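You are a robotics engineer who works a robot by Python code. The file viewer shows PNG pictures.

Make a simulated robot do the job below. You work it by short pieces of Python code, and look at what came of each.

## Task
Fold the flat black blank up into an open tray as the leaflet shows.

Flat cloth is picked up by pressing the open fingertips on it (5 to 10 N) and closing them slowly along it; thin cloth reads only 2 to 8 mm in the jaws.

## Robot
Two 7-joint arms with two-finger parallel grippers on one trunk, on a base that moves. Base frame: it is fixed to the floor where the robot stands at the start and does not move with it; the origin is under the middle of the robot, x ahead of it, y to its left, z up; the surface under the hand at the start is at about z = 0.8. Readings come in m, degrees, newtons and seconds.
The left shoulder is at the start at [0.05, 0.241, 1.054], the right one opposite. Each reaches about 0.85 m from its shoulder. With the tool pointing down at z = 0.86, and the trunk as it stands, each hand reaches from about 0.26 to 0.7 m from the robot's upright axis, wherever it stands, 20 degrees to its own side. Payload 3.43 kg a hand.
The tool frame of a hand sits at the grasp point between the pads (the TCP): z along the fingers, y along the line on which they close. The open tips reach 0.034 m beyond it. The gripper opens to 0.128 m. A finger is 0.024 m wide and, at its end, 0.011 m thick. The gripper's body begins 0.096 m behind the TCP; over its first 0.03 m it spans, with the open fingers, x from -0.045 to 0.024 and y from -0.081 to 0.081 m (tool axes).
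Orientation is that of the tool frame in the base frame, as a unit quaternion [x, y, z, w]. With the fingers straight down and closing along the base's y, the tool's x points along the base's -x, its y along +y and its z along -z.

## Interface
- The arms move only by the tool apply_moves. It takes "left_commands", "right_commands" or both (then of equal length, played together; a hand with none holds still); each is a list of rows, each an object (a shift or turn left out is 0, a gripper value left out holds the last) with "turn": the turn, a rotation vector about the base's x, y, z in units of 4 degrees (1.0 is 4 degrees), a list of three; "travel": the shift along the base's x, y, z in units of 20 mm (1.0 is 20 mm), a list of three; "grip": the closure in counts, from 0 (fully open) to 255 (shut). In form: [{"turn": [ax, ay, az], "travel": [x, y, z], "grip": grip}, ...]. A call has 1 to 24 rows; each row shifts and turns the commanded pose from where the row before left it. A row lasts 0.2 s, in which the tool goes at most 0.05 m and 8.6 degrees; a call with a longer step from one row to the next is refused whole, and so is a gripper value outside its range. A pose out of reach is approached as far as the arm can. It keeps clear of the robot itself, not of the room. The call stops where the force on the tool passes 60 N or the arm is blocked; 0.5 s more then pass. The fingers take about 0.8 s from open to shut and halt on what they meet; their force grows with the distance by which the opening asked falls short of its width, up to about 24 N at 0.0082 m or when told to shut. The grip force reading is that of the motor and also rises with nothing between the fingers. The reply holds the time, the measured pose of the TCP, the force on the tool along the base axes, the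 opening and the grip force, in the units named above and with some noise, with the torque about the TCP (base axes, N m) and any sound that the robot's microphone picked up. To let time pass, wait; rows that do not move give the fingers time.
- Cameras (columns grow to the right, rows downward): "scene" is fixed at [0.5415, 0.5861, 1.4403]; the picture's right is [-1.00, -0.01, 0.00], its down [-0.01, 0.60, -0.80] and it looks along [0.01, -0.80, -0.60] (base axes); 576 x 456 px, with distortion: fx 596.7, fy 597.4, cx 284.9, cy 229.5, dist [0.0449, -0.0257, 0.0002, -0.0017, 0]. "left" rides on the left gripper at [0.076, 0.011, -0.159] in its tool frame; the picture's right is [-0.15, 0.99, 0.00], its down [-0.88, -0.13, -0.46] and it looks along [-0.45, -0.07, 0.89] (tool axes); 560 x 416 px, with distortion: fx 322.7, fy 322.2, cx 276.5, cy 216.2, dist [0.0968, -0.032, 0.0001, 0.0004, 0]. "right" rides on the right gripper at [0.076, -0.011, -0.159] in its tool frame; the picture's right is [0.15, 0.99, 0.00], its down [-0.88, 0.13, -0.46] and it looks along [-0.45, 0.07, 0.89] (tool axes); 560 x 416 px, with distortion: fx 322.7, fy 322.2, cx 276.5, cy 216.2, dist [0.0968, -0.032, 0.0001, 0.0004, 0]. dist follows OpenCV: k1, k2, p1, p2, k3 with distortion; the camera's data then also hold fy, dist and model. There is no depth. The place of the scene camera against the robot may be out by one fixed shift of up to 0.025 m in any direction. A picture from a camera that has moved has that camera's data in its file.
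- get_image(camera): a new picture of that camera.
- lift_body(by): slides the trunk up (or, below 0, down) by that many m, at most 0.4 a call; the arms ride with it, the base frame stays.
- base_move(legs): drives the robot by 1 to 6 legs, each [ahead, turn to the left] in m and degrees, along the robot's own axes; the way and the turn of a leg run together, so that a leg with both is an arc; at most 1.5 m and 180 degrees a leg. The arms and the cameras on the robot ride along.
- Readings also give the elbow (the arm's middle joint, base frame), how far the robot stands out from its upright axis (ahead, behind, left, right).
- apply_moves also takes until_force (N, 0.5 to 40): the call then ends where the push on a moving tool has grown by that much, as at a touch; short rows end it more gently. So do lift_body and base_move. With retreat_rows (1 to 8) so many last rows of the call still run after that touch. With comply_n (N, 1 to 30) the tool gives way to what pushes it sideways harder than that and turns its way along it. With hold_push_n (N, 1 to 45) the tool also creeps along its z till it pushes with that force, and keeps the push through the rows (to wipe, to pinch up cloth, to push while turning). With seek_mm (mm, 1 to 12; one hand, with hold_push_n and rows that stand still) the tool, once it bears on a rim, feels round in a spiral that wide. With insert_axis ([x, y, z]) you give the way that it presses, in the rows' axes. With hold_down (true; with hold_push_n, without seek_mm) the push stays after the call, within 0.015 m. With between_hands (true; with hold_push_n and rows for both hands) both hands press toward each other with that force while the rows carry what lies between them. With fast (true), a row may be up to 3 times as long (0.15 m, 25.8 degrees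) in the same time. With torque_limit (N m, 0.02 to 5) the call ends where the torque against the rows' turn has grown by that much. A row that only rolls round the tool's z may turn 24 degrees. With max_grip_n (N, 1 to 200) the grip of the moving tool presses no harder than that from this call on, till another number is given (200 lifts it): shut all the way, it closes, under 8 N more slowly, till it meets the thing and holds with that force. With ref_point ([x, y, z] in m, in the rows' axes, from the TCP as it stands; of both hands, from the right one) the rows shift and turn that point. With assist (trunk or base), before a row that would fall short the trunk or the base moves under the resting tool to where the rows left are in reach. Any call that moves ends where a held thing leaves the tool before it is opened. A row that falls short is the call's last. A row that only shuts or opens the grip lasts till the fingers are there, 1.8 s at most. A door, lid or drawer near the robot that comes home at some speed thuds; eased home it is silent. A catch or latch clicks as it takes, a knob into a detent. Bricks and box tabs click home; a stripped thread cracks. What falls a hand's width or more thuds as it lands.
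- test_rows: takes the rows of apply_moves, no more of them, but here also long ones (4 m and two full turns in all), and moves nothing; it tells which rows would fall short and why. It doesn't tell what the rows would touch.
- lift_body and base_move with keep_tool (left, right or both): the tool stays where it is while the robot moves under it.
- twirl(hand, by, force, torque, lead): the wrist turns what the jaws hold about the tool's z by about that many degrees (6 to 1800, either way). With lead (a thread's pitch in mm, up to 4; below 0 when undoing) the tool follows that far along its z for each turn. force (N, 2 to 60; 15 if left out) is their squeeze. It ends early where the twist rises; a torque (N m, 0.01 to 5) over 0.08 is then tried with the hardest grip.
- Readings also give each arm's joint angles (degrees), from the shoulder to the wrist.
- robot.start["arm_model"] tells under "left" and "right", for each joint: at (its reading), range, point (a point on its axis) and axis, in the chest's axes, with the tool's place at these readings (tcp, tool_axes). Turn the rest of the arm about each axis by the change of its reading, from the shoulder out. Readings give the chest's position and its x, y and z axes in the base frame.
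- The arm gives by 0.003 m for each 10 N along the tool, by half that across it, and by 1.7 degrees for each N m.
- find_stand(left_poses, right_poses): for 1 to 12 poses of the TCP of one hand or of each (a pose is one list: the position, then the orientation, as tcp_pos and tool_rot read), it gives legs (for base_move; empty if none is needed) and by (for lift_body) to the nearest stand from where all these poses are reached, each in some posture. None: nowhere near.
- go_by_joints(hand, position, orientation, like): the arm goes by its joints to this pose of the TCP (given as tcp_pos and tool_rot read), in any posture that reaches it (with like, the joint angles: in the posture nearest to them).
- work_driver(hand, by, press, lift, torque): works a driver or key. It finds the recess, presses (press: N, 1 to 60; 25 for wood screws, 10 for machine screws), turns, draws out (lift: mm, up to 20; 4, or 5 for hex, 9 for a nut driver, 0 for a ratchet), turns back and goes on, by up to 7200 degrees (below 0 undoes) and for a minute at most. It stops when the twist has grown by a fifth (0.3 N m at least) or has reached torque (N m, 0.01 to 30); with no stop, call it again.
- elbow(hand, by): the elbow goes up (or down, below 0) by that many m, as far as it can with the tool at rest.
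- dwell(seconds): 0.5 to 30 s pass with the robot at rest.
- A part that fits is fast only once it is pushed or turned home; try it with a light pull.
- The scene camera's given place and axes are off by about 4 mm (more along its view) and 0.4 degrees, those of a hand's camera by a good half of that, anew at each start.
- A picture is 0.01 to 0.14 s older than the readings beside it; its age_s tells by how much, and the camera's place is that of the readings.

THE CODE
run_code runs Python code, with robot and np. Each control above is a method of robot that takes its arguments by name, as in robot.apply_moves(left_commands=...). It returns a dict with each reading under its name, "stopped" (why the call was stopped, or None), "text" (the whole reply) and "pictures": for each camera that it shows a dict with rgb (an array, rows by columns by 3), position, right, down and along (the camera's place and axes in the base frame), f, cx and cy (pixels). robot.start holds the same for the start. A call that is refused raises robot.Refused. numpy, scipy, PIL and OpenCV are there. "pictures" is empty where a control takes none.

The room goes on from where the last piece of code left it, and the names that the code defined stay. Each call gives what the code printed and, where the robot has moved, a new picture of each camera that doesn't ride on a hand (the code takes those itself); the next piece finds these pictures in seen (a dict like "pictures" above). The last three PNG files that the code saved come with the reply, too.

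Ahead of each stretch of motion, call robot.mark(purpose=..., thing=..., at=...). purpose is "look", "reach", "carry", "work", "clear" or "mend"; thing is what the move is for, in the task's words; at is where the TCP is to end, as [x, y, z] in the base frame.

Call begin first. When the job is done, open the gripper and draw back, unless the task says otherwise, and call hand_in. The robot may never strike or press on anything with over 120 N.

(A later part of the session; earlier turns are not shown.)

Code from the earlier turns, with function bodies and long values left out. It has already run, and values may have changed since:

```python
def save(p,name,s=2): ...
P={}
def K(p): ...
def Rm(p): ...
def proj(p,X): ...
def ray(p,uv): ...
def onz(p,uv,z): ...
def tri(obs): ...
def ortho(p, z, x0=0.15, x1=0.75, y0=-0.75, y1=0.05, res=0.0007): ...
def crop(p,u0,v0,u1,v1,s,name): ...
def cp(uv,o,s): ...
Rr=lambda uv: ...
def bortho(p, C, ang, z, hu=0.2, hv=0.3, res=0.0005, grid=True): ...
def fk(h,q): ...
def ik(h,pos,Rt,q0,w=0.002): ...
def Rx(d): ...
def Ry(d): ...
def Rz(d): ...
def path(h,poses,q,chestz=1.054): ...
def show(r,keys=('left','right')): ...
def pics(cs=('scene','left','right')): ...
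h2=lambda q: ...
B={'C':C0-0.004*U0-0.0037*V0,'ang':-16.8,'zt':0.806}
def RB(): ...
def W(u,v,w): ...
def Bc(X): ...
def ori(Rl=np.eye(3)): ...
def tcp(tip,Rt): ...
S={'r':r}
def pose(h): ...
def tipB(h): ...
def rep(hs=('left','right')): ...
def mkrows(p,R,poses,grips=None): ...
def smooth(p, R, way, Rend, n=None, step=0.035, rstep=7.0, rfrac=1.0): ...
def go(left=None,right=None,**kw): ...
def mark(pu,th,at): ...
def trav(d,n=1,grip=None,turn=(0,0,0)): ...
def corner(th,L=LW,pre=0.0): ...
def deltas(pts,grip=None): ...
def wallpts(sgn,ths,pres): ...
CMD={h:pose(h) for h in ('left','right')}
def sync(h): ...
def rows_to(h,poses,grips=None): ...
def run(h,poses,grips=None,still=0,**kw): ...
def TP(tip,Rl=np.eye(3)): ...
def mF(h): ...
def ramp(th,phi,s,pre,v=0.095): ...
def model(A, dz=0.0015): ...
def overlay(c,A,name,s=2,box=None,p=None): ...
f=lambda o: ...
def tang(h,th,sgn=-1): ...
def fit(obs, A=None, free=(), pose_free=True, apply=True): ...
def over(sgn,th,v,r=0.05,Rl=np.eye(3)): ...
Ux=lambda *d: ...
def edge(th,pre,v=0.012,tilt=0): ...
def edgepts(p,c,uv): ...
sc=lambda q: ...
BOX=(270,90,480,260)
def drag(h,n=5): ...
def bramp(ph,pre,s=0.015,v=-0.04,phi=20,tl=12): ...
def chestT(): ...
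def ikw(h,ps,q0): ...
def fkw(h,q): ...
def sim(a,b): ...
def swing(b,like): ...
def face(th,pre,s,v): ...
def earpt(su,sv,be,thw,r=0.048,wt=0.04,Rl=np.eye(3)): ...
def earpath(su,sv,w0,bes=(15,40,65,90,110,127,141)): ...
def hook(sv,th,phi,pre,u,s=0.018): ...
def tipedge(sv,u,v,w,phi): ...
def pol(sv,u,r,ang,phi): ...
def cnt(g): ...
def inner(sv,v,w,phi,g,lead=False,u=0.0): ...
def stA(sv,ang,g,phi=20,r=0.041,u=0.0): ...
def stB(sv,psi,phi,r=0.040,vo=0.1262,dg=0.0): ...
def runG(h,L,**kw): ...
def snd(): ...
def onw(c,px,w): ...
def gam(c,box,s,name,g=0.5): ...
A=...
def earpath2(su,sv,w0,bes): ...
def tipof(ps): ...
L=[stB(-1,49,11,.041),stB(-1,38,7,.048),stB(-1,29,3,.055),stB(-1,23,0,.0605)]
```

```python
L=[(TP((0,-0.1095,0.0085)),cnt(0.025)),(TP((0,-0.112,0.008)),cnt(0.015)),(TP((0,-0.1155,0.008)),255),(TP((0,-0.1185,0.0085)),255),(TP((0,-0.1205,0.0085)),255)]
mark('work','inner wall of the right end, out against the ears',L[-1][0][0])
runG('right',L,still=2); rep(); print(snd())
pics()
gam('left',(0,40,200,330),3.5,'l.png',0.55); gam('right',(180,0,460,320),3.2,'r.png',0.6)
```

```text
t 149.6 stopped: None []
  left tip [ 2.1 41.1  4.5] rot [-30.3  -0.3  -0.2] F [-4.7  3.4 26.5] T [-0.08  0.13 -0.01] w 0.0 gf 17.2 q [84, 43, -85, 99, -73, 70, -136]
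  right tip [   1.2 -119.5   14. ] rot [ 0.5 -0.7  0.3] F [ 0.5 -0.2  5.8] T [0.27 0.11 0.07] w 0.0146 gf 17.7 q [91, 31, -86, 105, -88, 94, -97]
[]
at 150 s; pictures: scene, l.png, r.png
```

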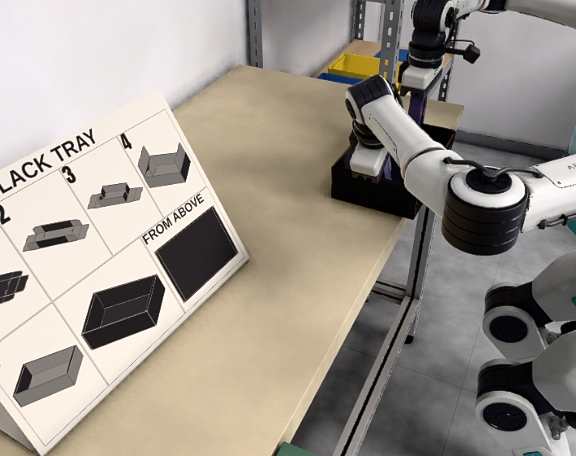

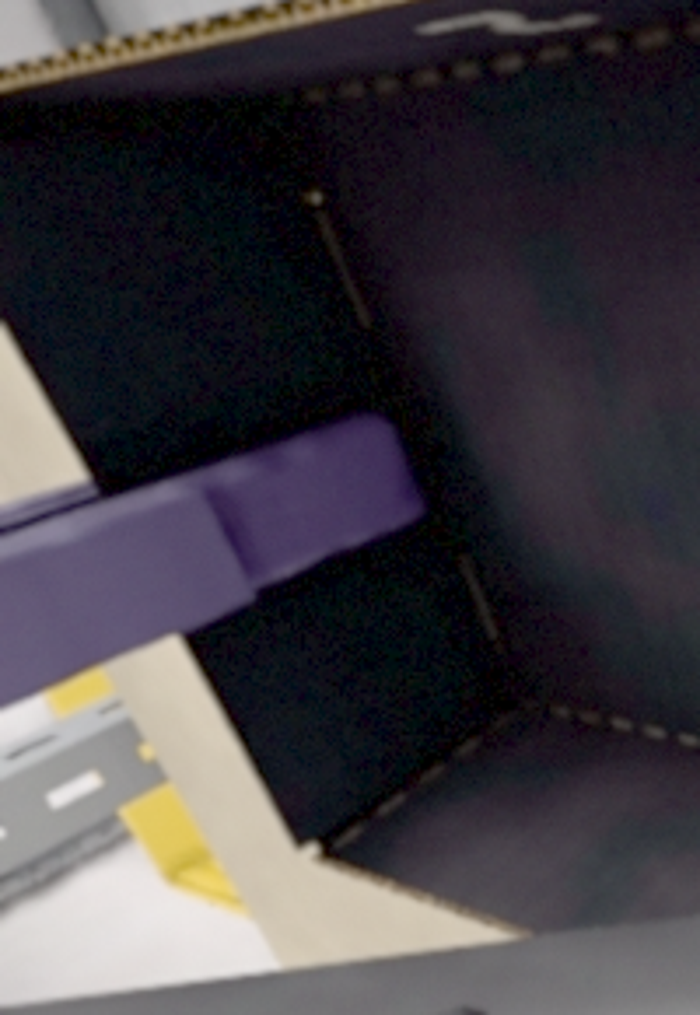

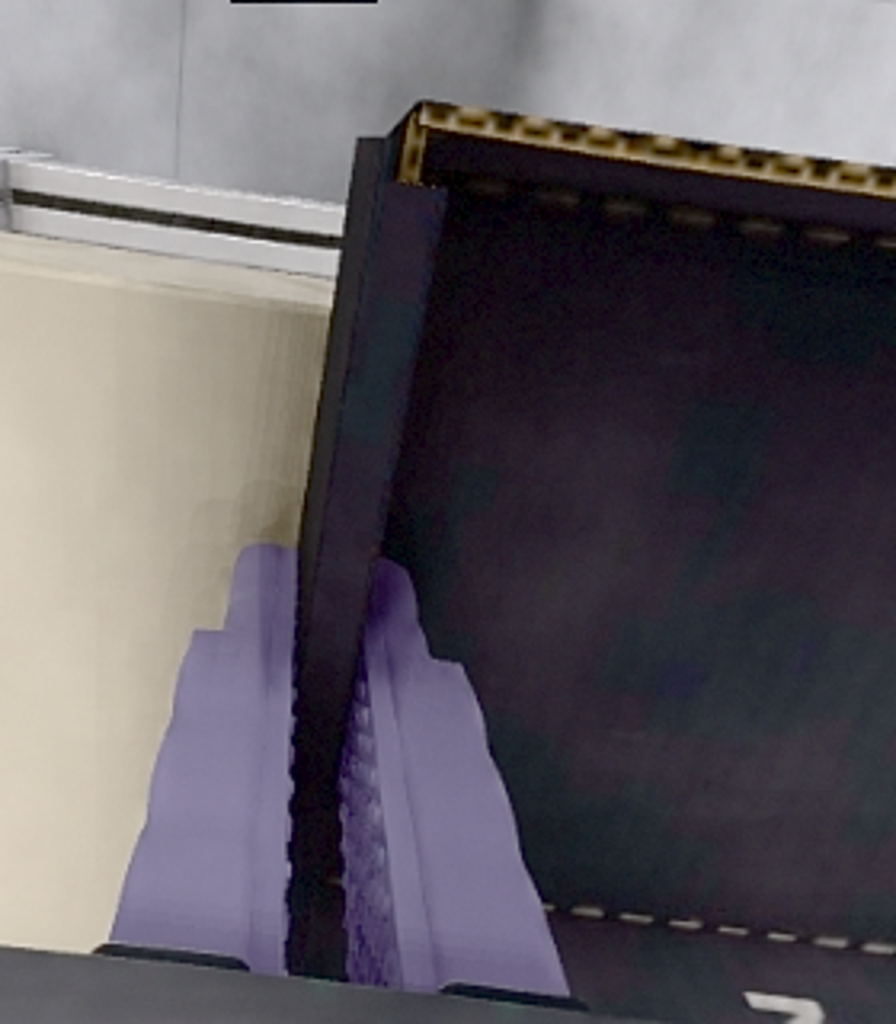

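```python
L=[(TP((0,-0.121,0.0115)),255),(TP((0,-0.1215,0.014)),255)]
runG('right',L,still=3); rep(); print(snd())
pics()
gam('left',(0,40,200,330),3.5,'l.png',0.55); gam('right',(180,0,460,320),3.2,'r.png',0.6)
```

```text
t 151.1 stopped: None []
  left tip [ 2.8 42.8  4.4] rot [-30.3  -0.4  -0.2] F [-3.8  2.9 26.7] T [-0.15  0.1  -0.07] w 0.0 gf 17.0 q [85, 43, -85, 100, -73, 69, -136]
  right tip [   2.  -122.7   12.2] rot [-0.3 -0.7  0.2] F [ 1.3 -2.8 -3.6] T [ 0.02 -0.2   0.01] w 0.0088 gf 21.5 q [92, 30, -86, 105, -88, 94, -96]
[]
at 151 s; pictures: scene, l.png, r.png
```

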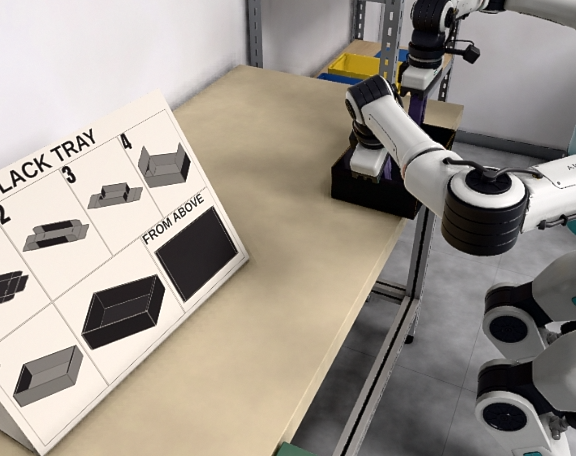

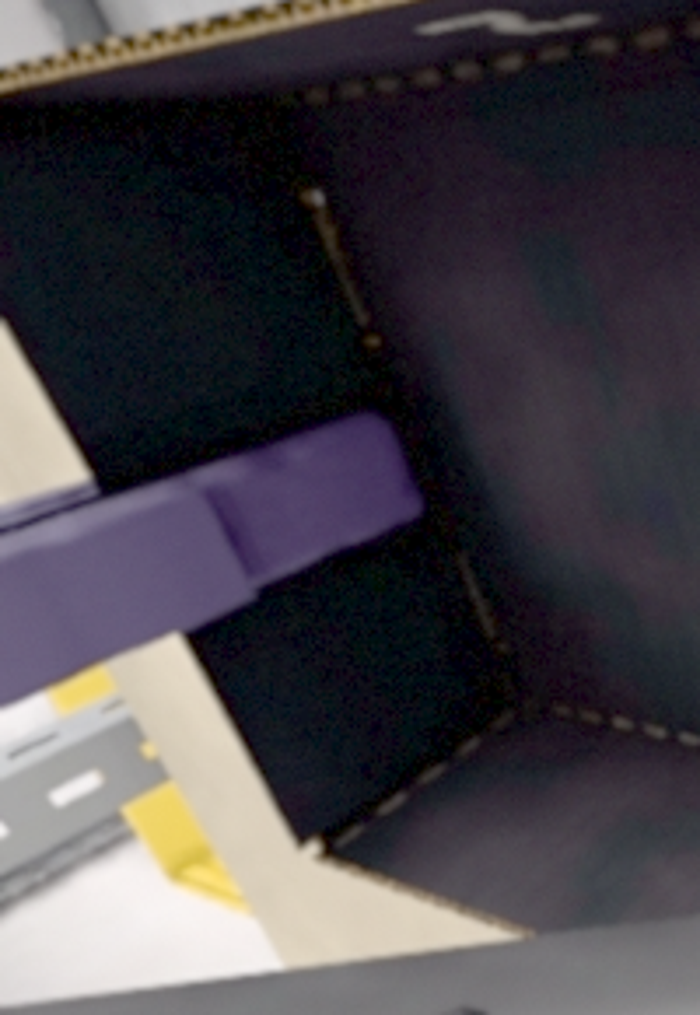

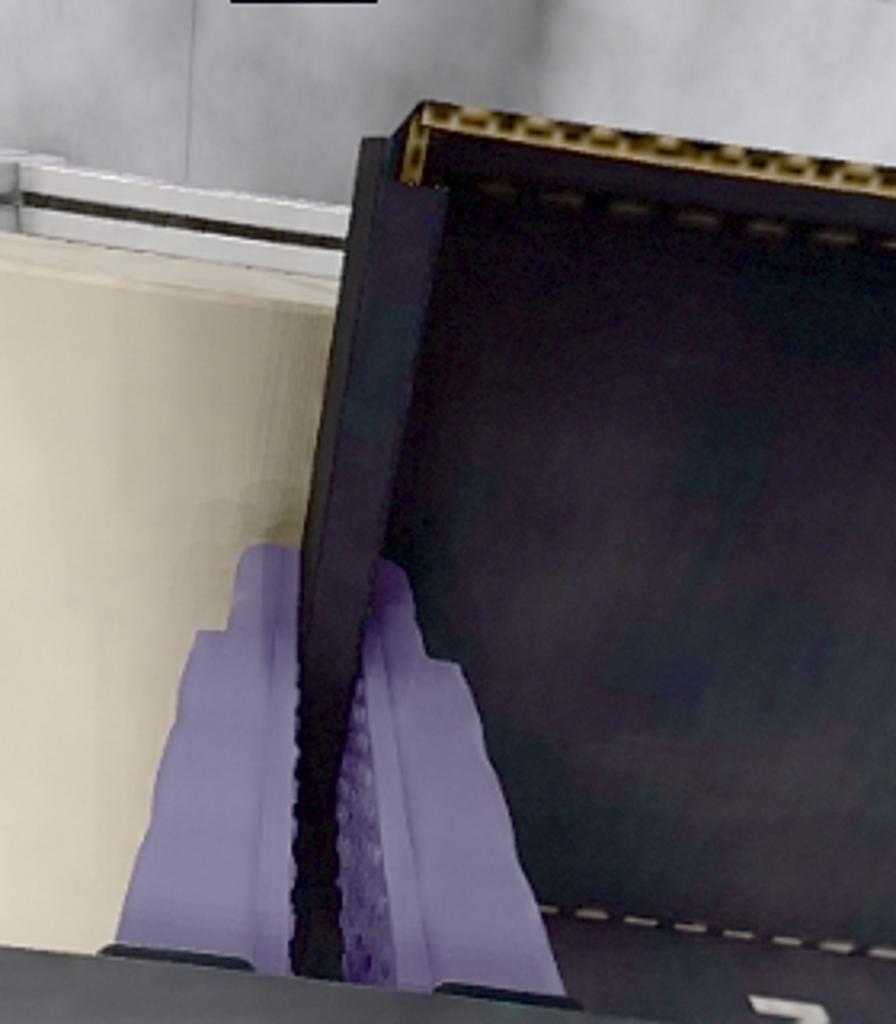

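```python
mark('work','inner wall of the right end, tabs into the slots',W(0,-0.121,0.040))
go(right=trav((0,0.0005,-0.014),4,grip=255)+trav((0,0,0),1),until_force=38,max_grip_n=15); rep(); print(snd())
if not S['r']['stopped']: CMD['right']=TP((0,-0.121,0.0))
pics()
gam('left',(0,40,200,330),3.5,'l.png',0.55); gam('right',(180,0,460,320),3.2,'r.png',0.6)
```

```text
t 152.6 stopped: None ['heard: click, click']
  left tip [ 2.8 42.8  4.5] rot [-30.3  -0.8  -0.1] F [-0.4  2.5 25. ] T [-0.08  0.04 -0.05] w 0.0 gf 17.3 q [84, 43, -85, 100, -73, 69, -136]
  right tip [   2.5 -123.    10.4] rot [-0.3 -0.8  0.3] F [-2.8 -7.6 19.2] T [-0.21  0.01  0.05] w 0.0095 gf 14.5 q [91, 30, -86, 105, -88, 94, -97]
['heard: click, click']
at 153 s; pictures: scene, l.png, r.png
```

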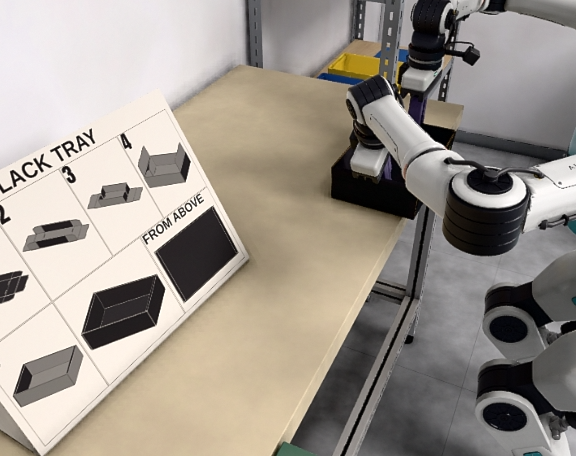

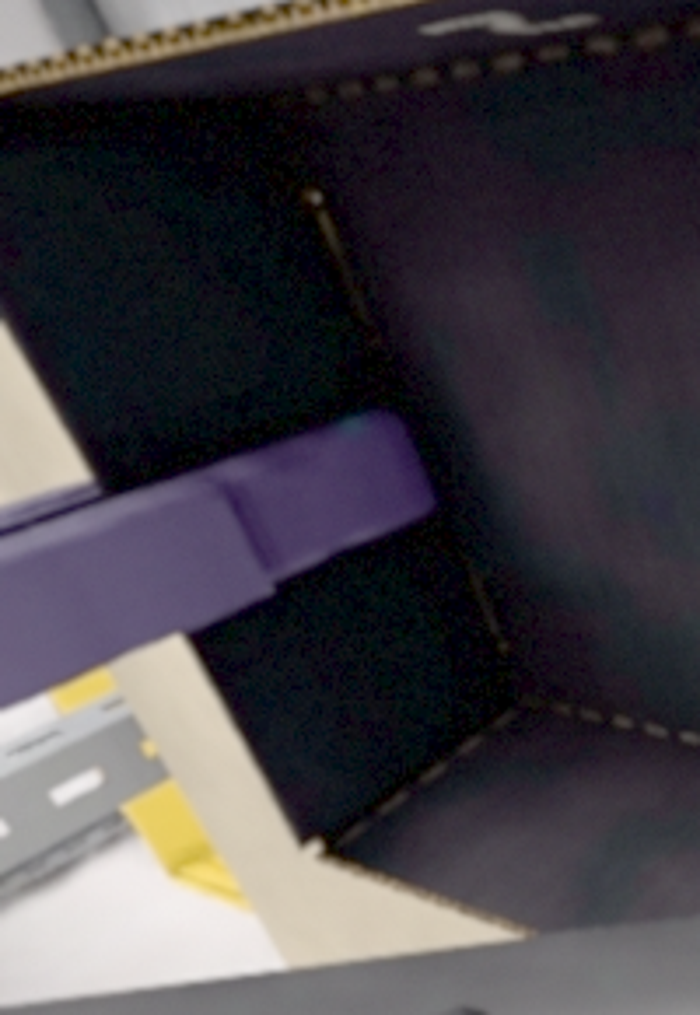

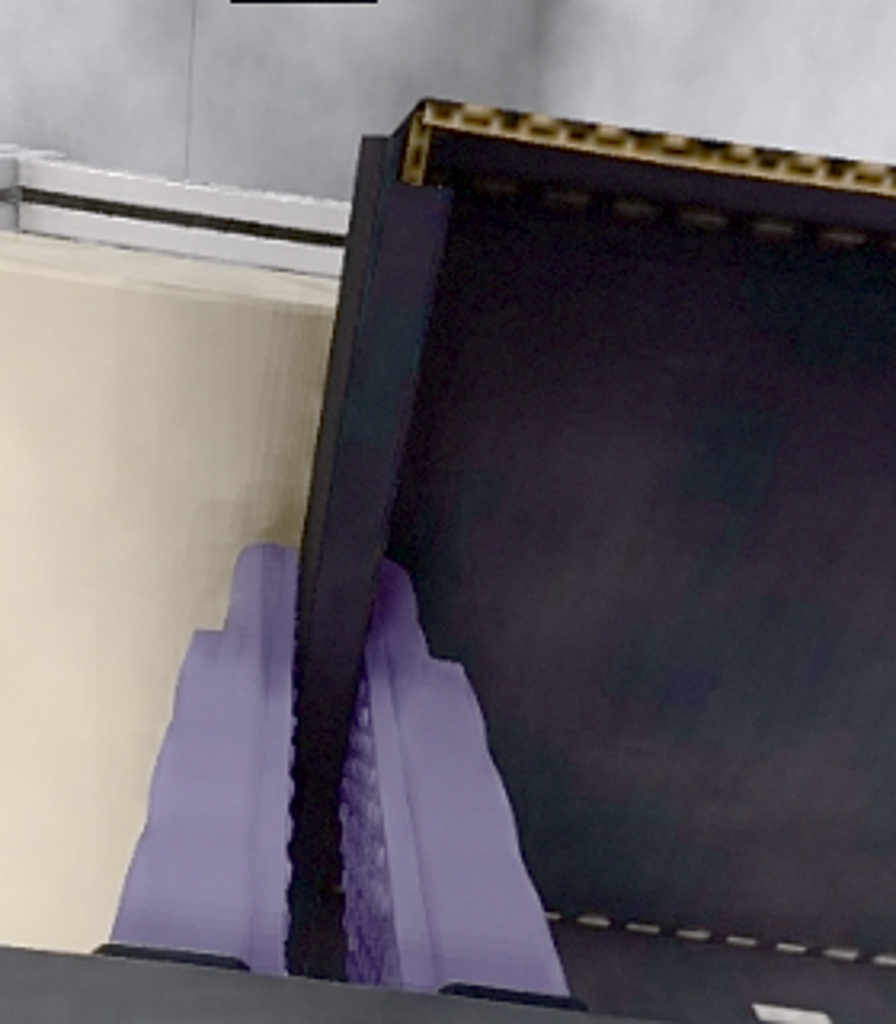

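```python
CMD['left']=TP((0.002,0.043,-0.008),Rx(-30))
Lp=[TP((0.002,0.045,0.012),Rx(-30)),TP((0.002,0.052,0.05),Rx(-28)),TP((0,0.066,0.09),Rx(-25)),TP((-0.004,0.093,0.12),Rx(-23)),TP((-0.009,0.122,0.143),Rx(-21)),TP((-0.014,0.145,0.16),Rx(-20)),TP((-0.018,0.16,0.17),Rx(-19)),TP((-0.02,0.166,0.174),Rx(-18))]
Lg=[255,255,255,0,0,0,0,0]
Rp=[TP((u,v,w)) for u,v,w in [(0,-0.1215,0.005),(0.0005,-0.122,0.009),(0.001,-0.122,0.0103),(0.007,-0.122,0.0105),(0.025,-0.122,0.0105),(0.047,-0.122,0.0105),(0.065,-0.122,0.0103),(0.071,-0.122,0.009)]]
print(robot.test_rows(left_commands=rows_to('left',Lp,Lg),right_commands=rows_to('right',Rp))['text'])
mark('carry','folded tray, back from the edge of the table',Rp[-1][0])
r=go(left=rows_to('left',Lp,Lg),right=rows_to('right',Rp)); rep(); print(snd())
if not r['stopped']: CMD['left']=Lp[-1]; CMD['right']=Rp[-1]
pics(); save(P['left'],'l.png'); save(P['right'],'r.png'); crop(P['scene'],250,70,460,240,5,'s.png')
```

```text
every row is in reach
t 155.4 stopped: None []
  left tip [-21.2 166.7 172.9] rot [-17.9   0.2   0.3] F [ 0.8  0.  -0.6] T [ 0.02 -0.01 -0.02] w 0.1274 gf 0.0 q [106, 49, -79, 93, -64, 100, -137]
  right tip [  72.9 -122.5    9.9] rot [ 0.1 -0.6  0.1] F [0.4 0.3 1.2] T [ 0.12 -0.21 -0.01] w 0.009 gf 12.9 q [91, 27, -86, 89, -90, 94, -109]
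[]
at 155 s; pictures: scene, l.png, r.png, s.png
```

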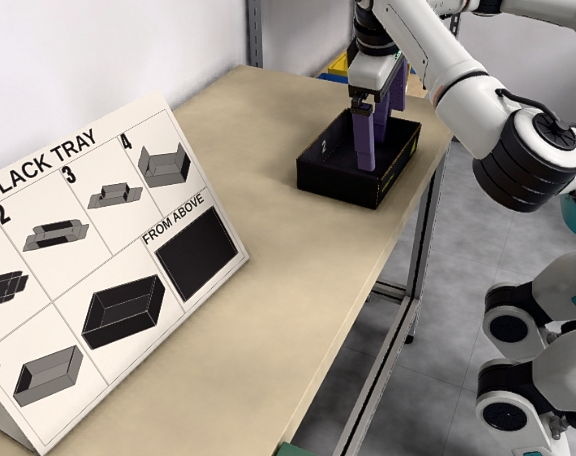

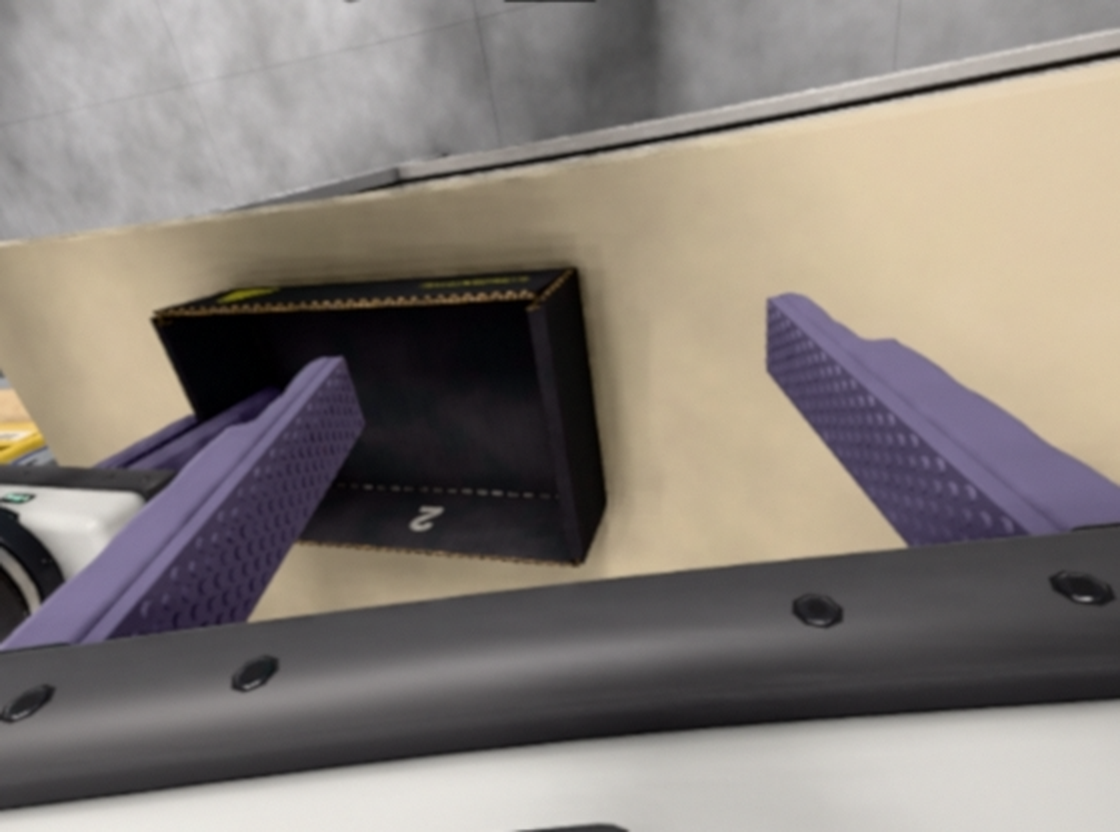

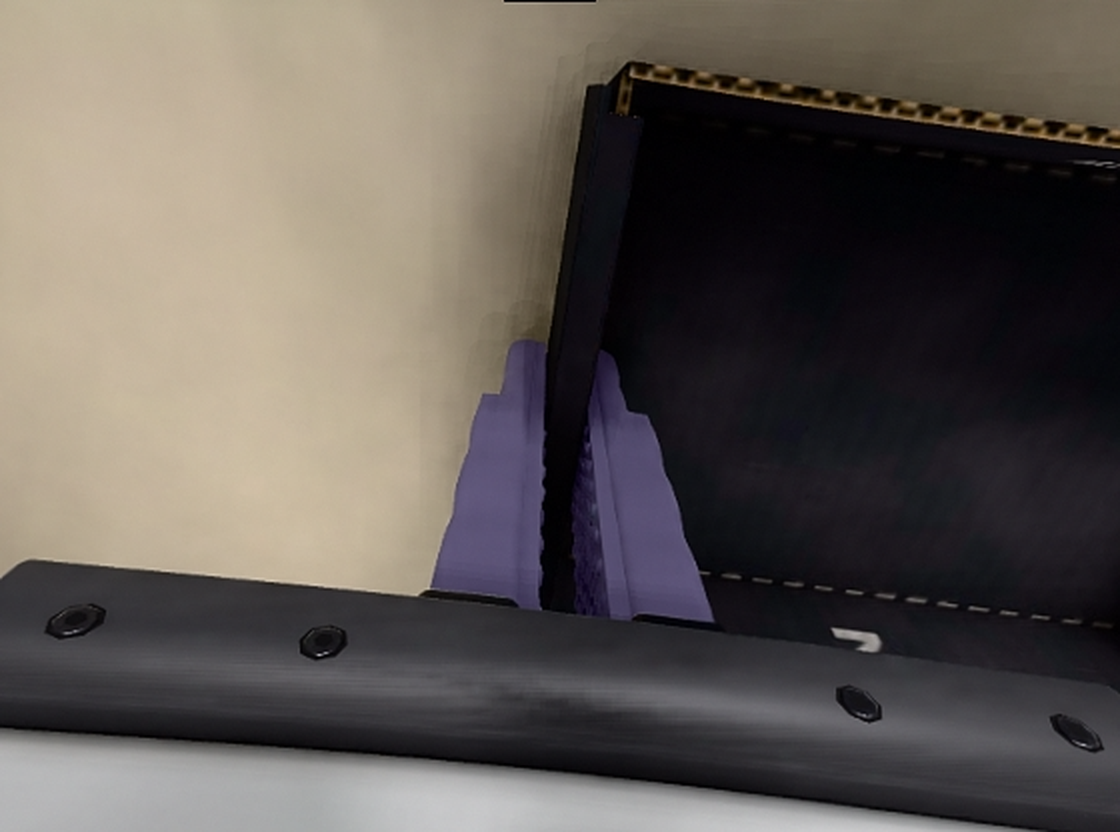

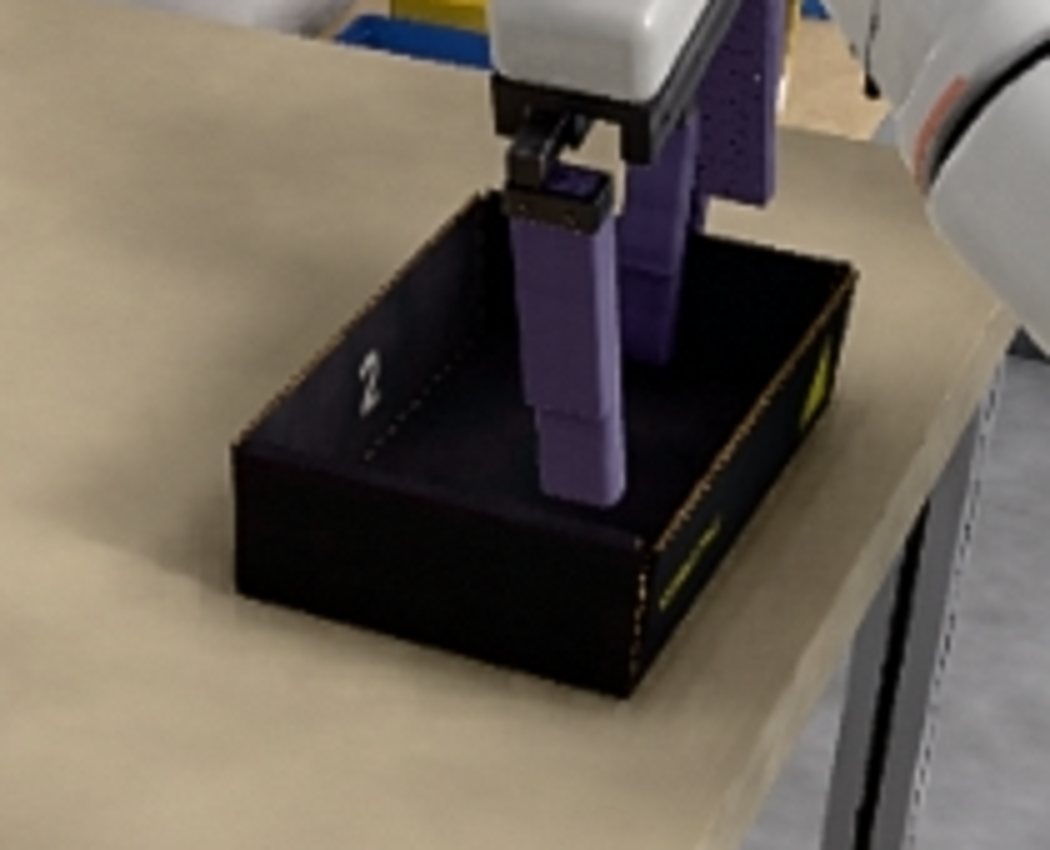

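```python
Rp=[TP((0.071,-0.122,0.0095)),TP((0.071,-0.122,0.011)),TP((0.071,-0.122,0.04)),TP((0.070,-0.122,0.082)),TP((0.060,-0.127,0.122),Rx(4)),TP((0.044,-0.135,0.152),Rx(9)),TP((0.028,-0.143,0.17),Rx(13)),TP((0.02,-0.146,0.176),Rx(15))]
mark('clear','folded tray',Rp[-1][0])
run('right',Rp,[0]*8,max_grip_n=200); rep(); print(snd())
pics(); save(P['left'],'l.png'); save(P['right'],'r.png'); crop(P['scene'],250,70,460,240,5,'s.png')
```

```text
t 158.7 stopped: None []
  left tip [-21.2 166.8 172.6] rot [-17.9   0.2   0.3] F [0.4 0.1 0.4] T [ 0.01 -0.03 -0.01] w 0.1274 gf 0.1 q [106, 49, -79, 93, -64, 100, -137]
  right tip [  22.1 -145.4  175.8] rot [15.1 -0.2  0.1] F [-0.3  0.3  0.5] T [ 0.03  0.03 -0.01] w 0.1276 gf 0.0 q [102, 40, -71, 99, -71, 100, -106]
[]
at 159 s; pictures: scene, l.png, r.png, s.png
```

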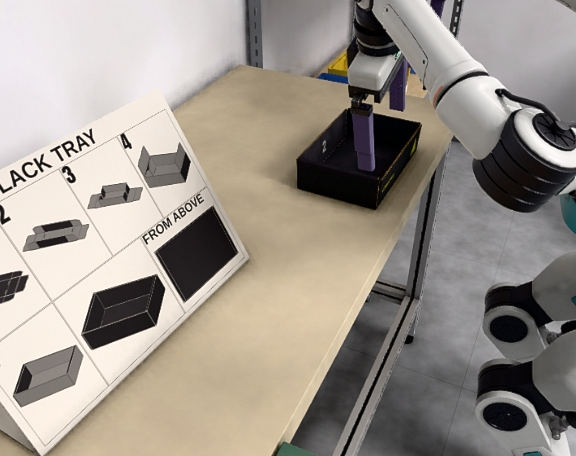

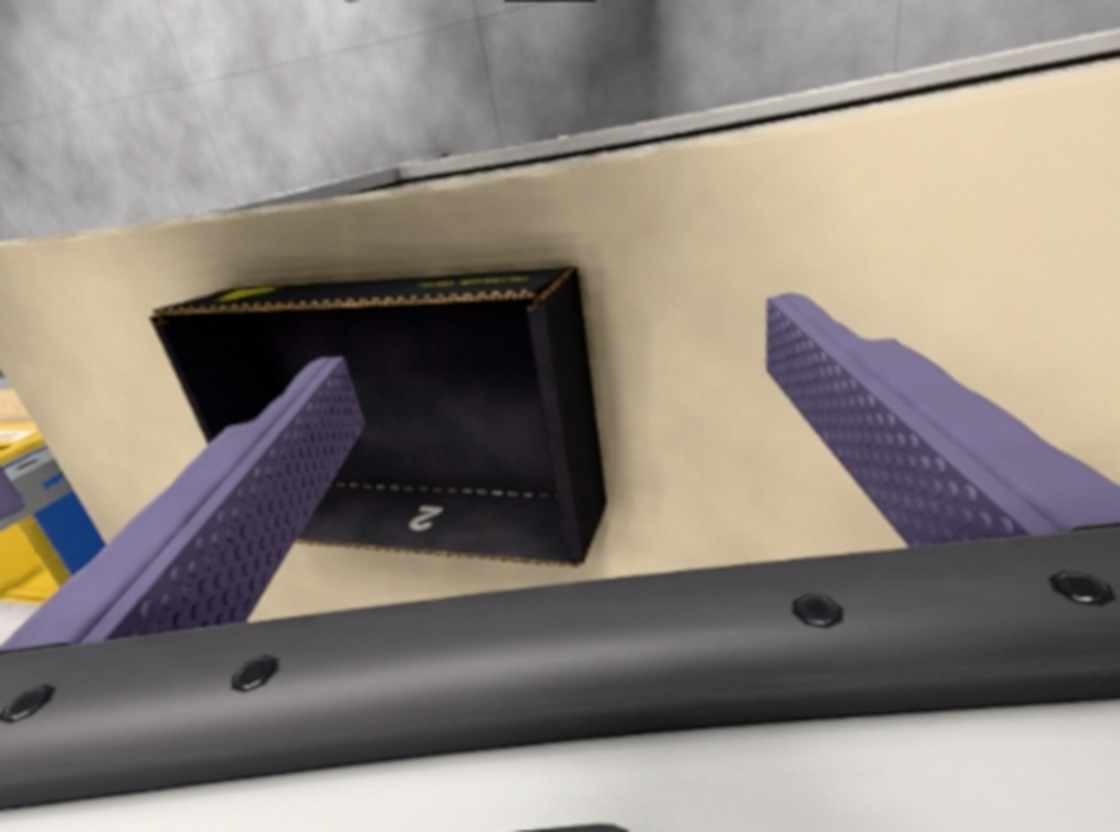

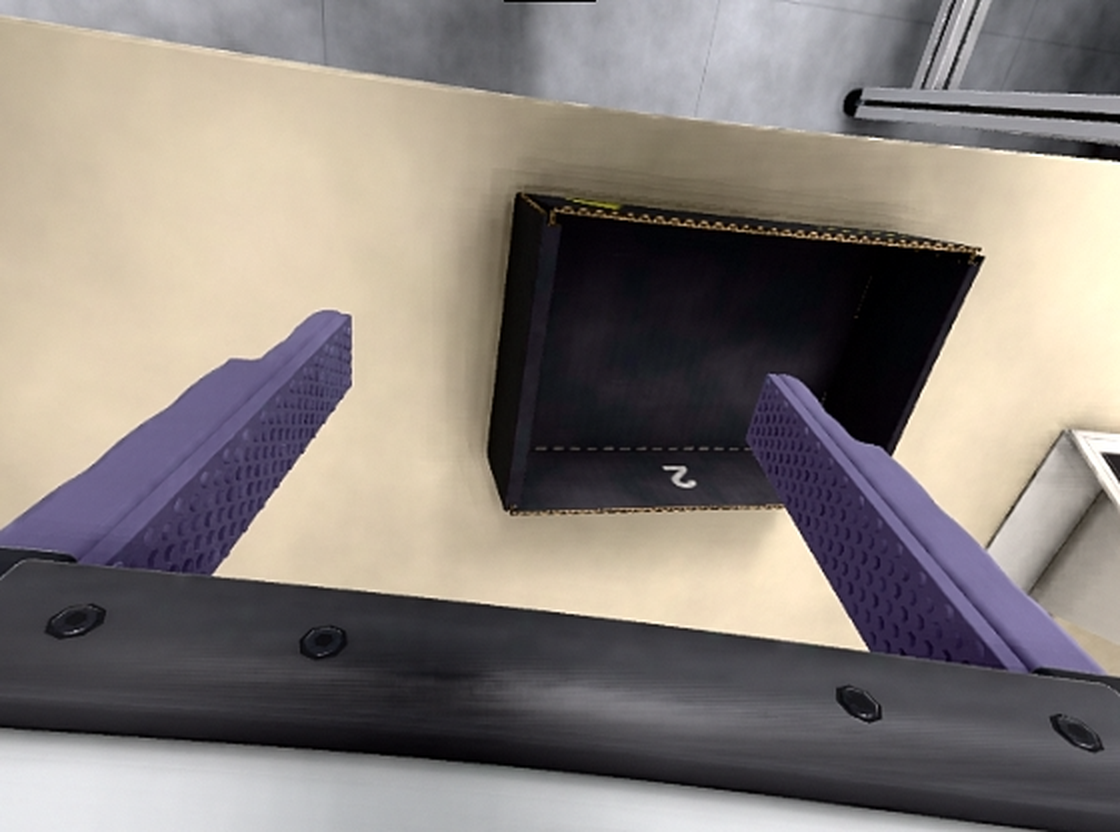

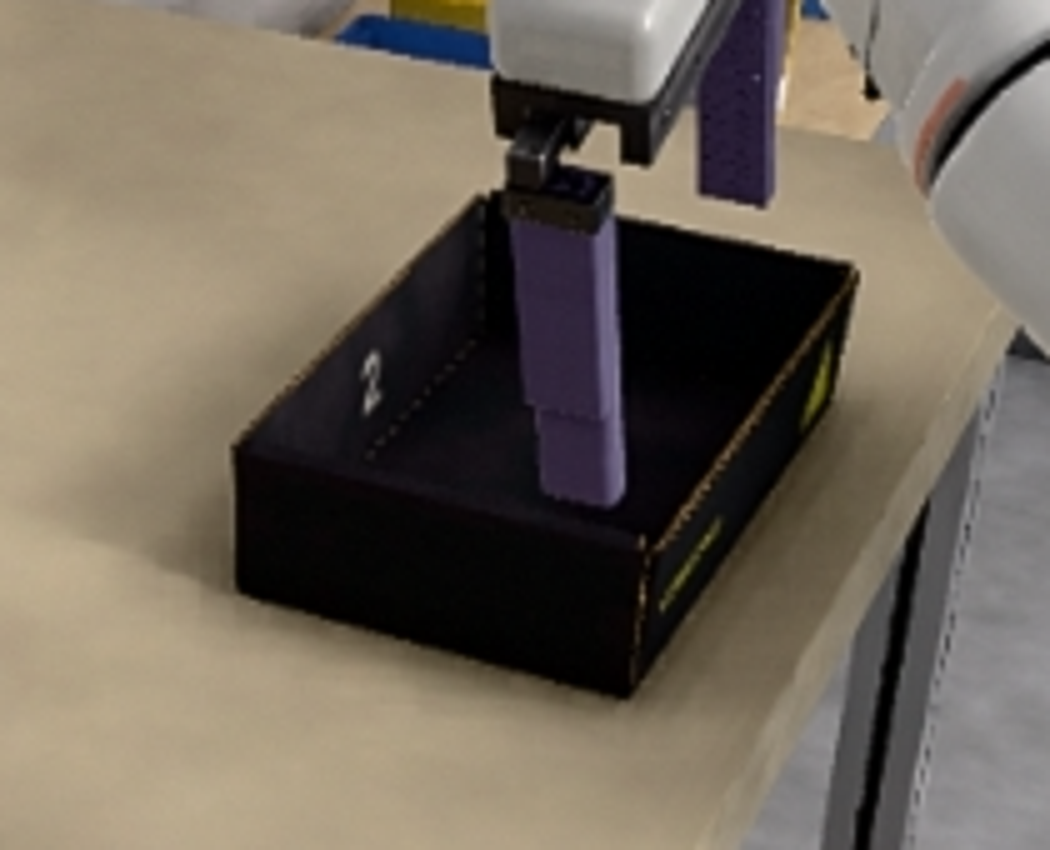

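```python
S['r']=robot.dwell(seconds=3); print(snd())
acc={c:[] for c in ('scene','left','right')}
for i in range(8):
    pics()
    for c in acc: acc[c].append(P[c]['rgb'].astype(float))
for c in acc: P[c]['rgb']=np.mean(acc[c],0).round().astype(np.uint8)
B['C']=B['C']+RB()@np.array([0.071,0,0])
A.update({'n':86,'f':86,'nl':90,'fl':90,'nr':90,'fr':90,'r4':90,'rs':90,'r5':90})
def g2(c,box,s,name,g=0.45):
    im=(255*(np.mean(acc[c],0)/255.)**g).astype(np.uint8); crop(im,*box,s,name)
g2('right',(235,85,505,270),4,'r.png'); g2('left',(65,120,315,295),4,'l.png'); g2('scene',(285,95,435,220),7,'s.png')
```

```text
[]
at 162 s; pictures: scene, r.png, l.png, s.png
```

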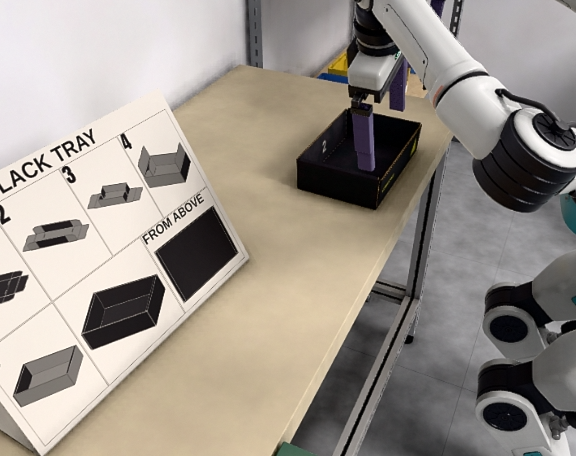

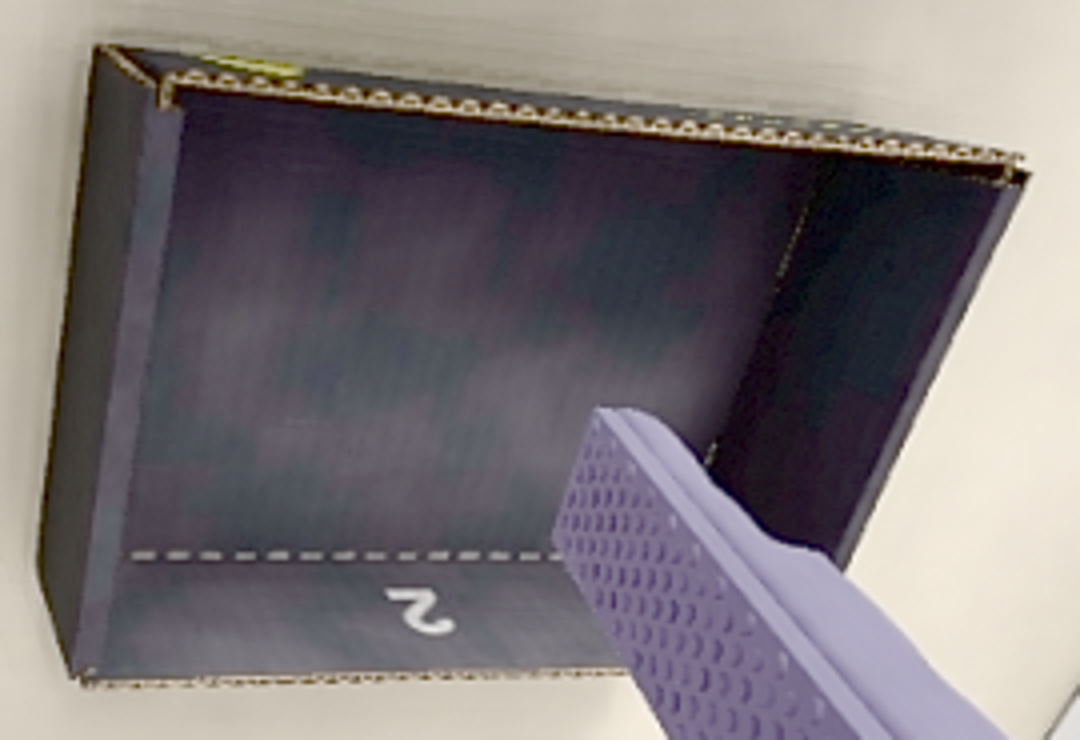

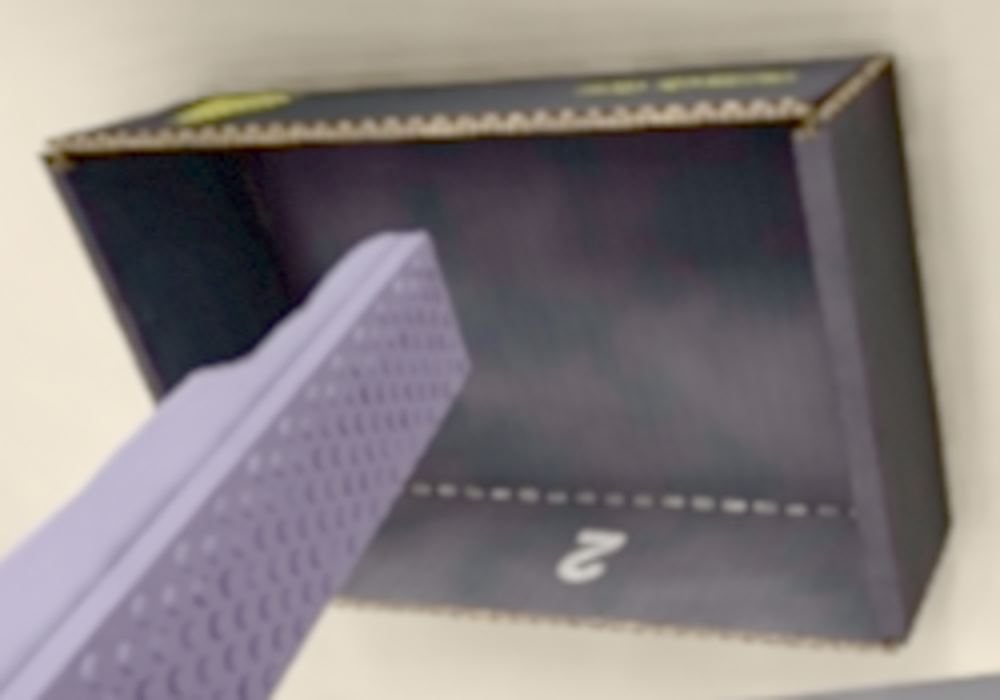

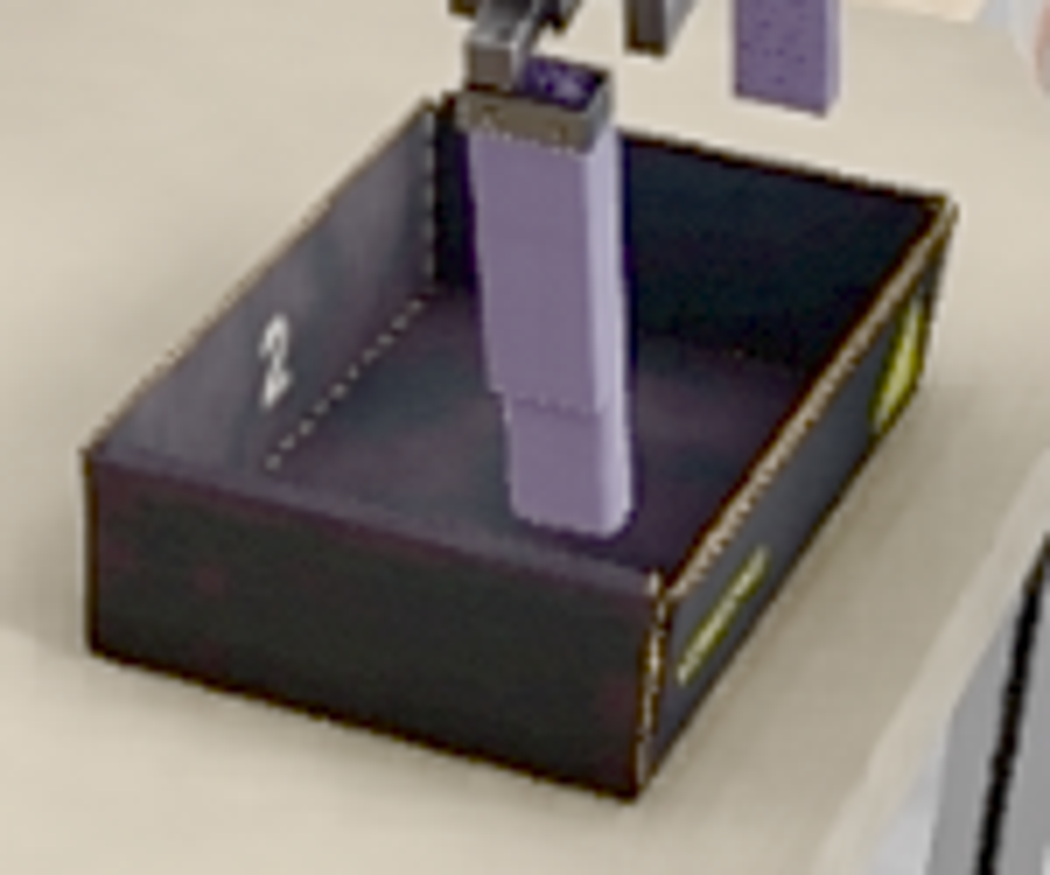

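```python
cr=lambda q:(np.array(q,float)+0.5)/4-0.5+np.array([235,85])
cl=lambda q:(np.array(q,float)+0.5)/4-0.5+np.array([65,120])
for c,q,w in [('right',cr((810,200)),.003),('right',cr((779,285)),.003),('right',cr((714,450)),.003),('right',cr((135,556)),.003),('right',cr((550,556)),.003),('right',cr((97,46)),0),('right',cr((38,560)),0),('right',cr((166,76)),.064),('right',cr((1018,157)),.064),('right',cr((84,684)),.064),('right',cr((600,677)),.064),('right',cr((150,112)),.0663),('right',cr((184,114)),.0663),('right',cr((1030,175)),.065),('right',cr((845,570)),.066),
   ('left',cl((892,56)),0),('left',cl((952,522)),0),('left',cl((812,108)),.064),('left',cl((52,143)),.064),('left',cl((900,650)),.064),('left',cl((793,137)),.0663),('left',cl((828,135)),.0663),('left',cl((820,510)),.003),('left',cl((255,195)),.003)]:
    print(c,np.round(q,1),onw(c,q,w))
g2('right',(415,125,455,205),12,'r.png',0.6)
m=np.mean(acc['right'],0)
for y in range(136,158,3):
    x=425+np.argmax(m[y,425:442].sum(1)); print(y,x,m[y,x].round())
print('table',m[100,300].round(),'dash',m[224,270:300].max(0).round())
```

```text
right [437.1 134.6] [-57.3 113.5   3. ]
right [429.4 155.9] [-29.3 114.5   3. ]
right [413.1 197.1] [ 31.1 114.4   3. ]
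right [268.4 223.6] [ 75.4 -92.3   3. ]
right [372.1 223.6] [74.7 63.1  3. ]
right [258.9  96.1] [ -79.5 -123.9    0. ]
right [244.1 224.6] [  78.7 -123.8    0. ]
right [276.1 103.6] [ -83.8 -122.2   64. ]
right [489.1 123.9] [-85.  117.6  64. ]
right [255.6 255.6] [  82.5 -121.    64. ]
right [384.6 253.9] [84.5 49.2 64. ]
right [272.1 112.6] [ -76.2 -125.4   66.3]
right [280.6 113.1] [ -76.5 -117.4   66.3]
right [492.1 128.4] [-80.8 123.1  65. ]
right [445.9 227.1] [ 43.3 122.3  66. ]
left [287.6 133.6] [-80.4 123.6   0. ]
left [302.6 250.1] [ 78.3 124.1   0. ]
left [267.6 146.6] [-84.7 122.4  64. ]
left [ 77.6 155.4] [ -84.7 -118.4   64. ]
left [289.6 282.1] [ 81.4 123.3  64. ]
left [262.9 153.9] [-78.4 117.2  66.3]
left [271.6 153.4] [-78.5 126.3  66.3]
left [269.6 247.1] [74.3 77.8  3. ]
left [128.4 168.4] [ -46.5 -114.     3. ]
136 425 [3. 1. 4.]
139 435 [7. 6. 6.]
142 434 [24. 22. 22.]
145 433 [6. 5. 5.]
148 431 [7. 6. 6.]
151 430 [14. 12. 12.]
154 425 [4. 2. 5.]
157 429 [7. 6. 6.]
table [48. 43.  0.] dash [64. 61. 63.]
at 162 s; pictures: r.png
```

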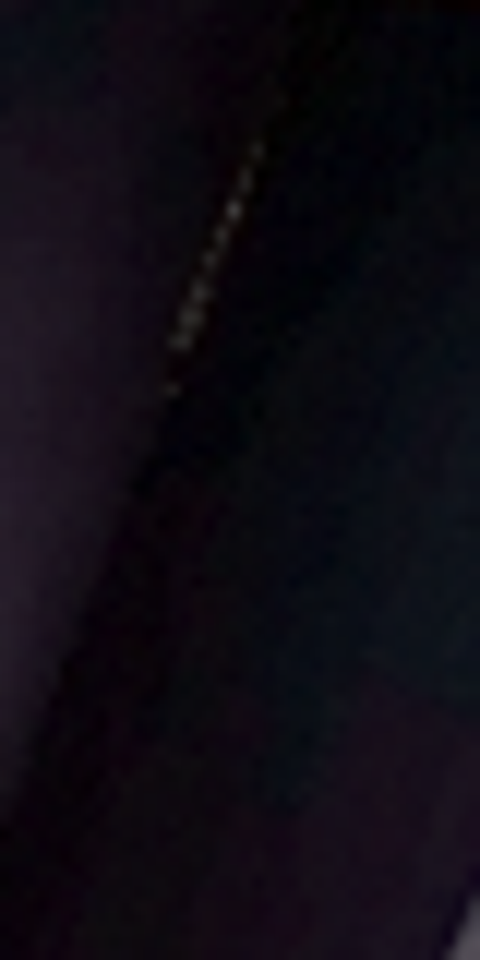

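Request:
hand_in()

```text
Handed in.
```

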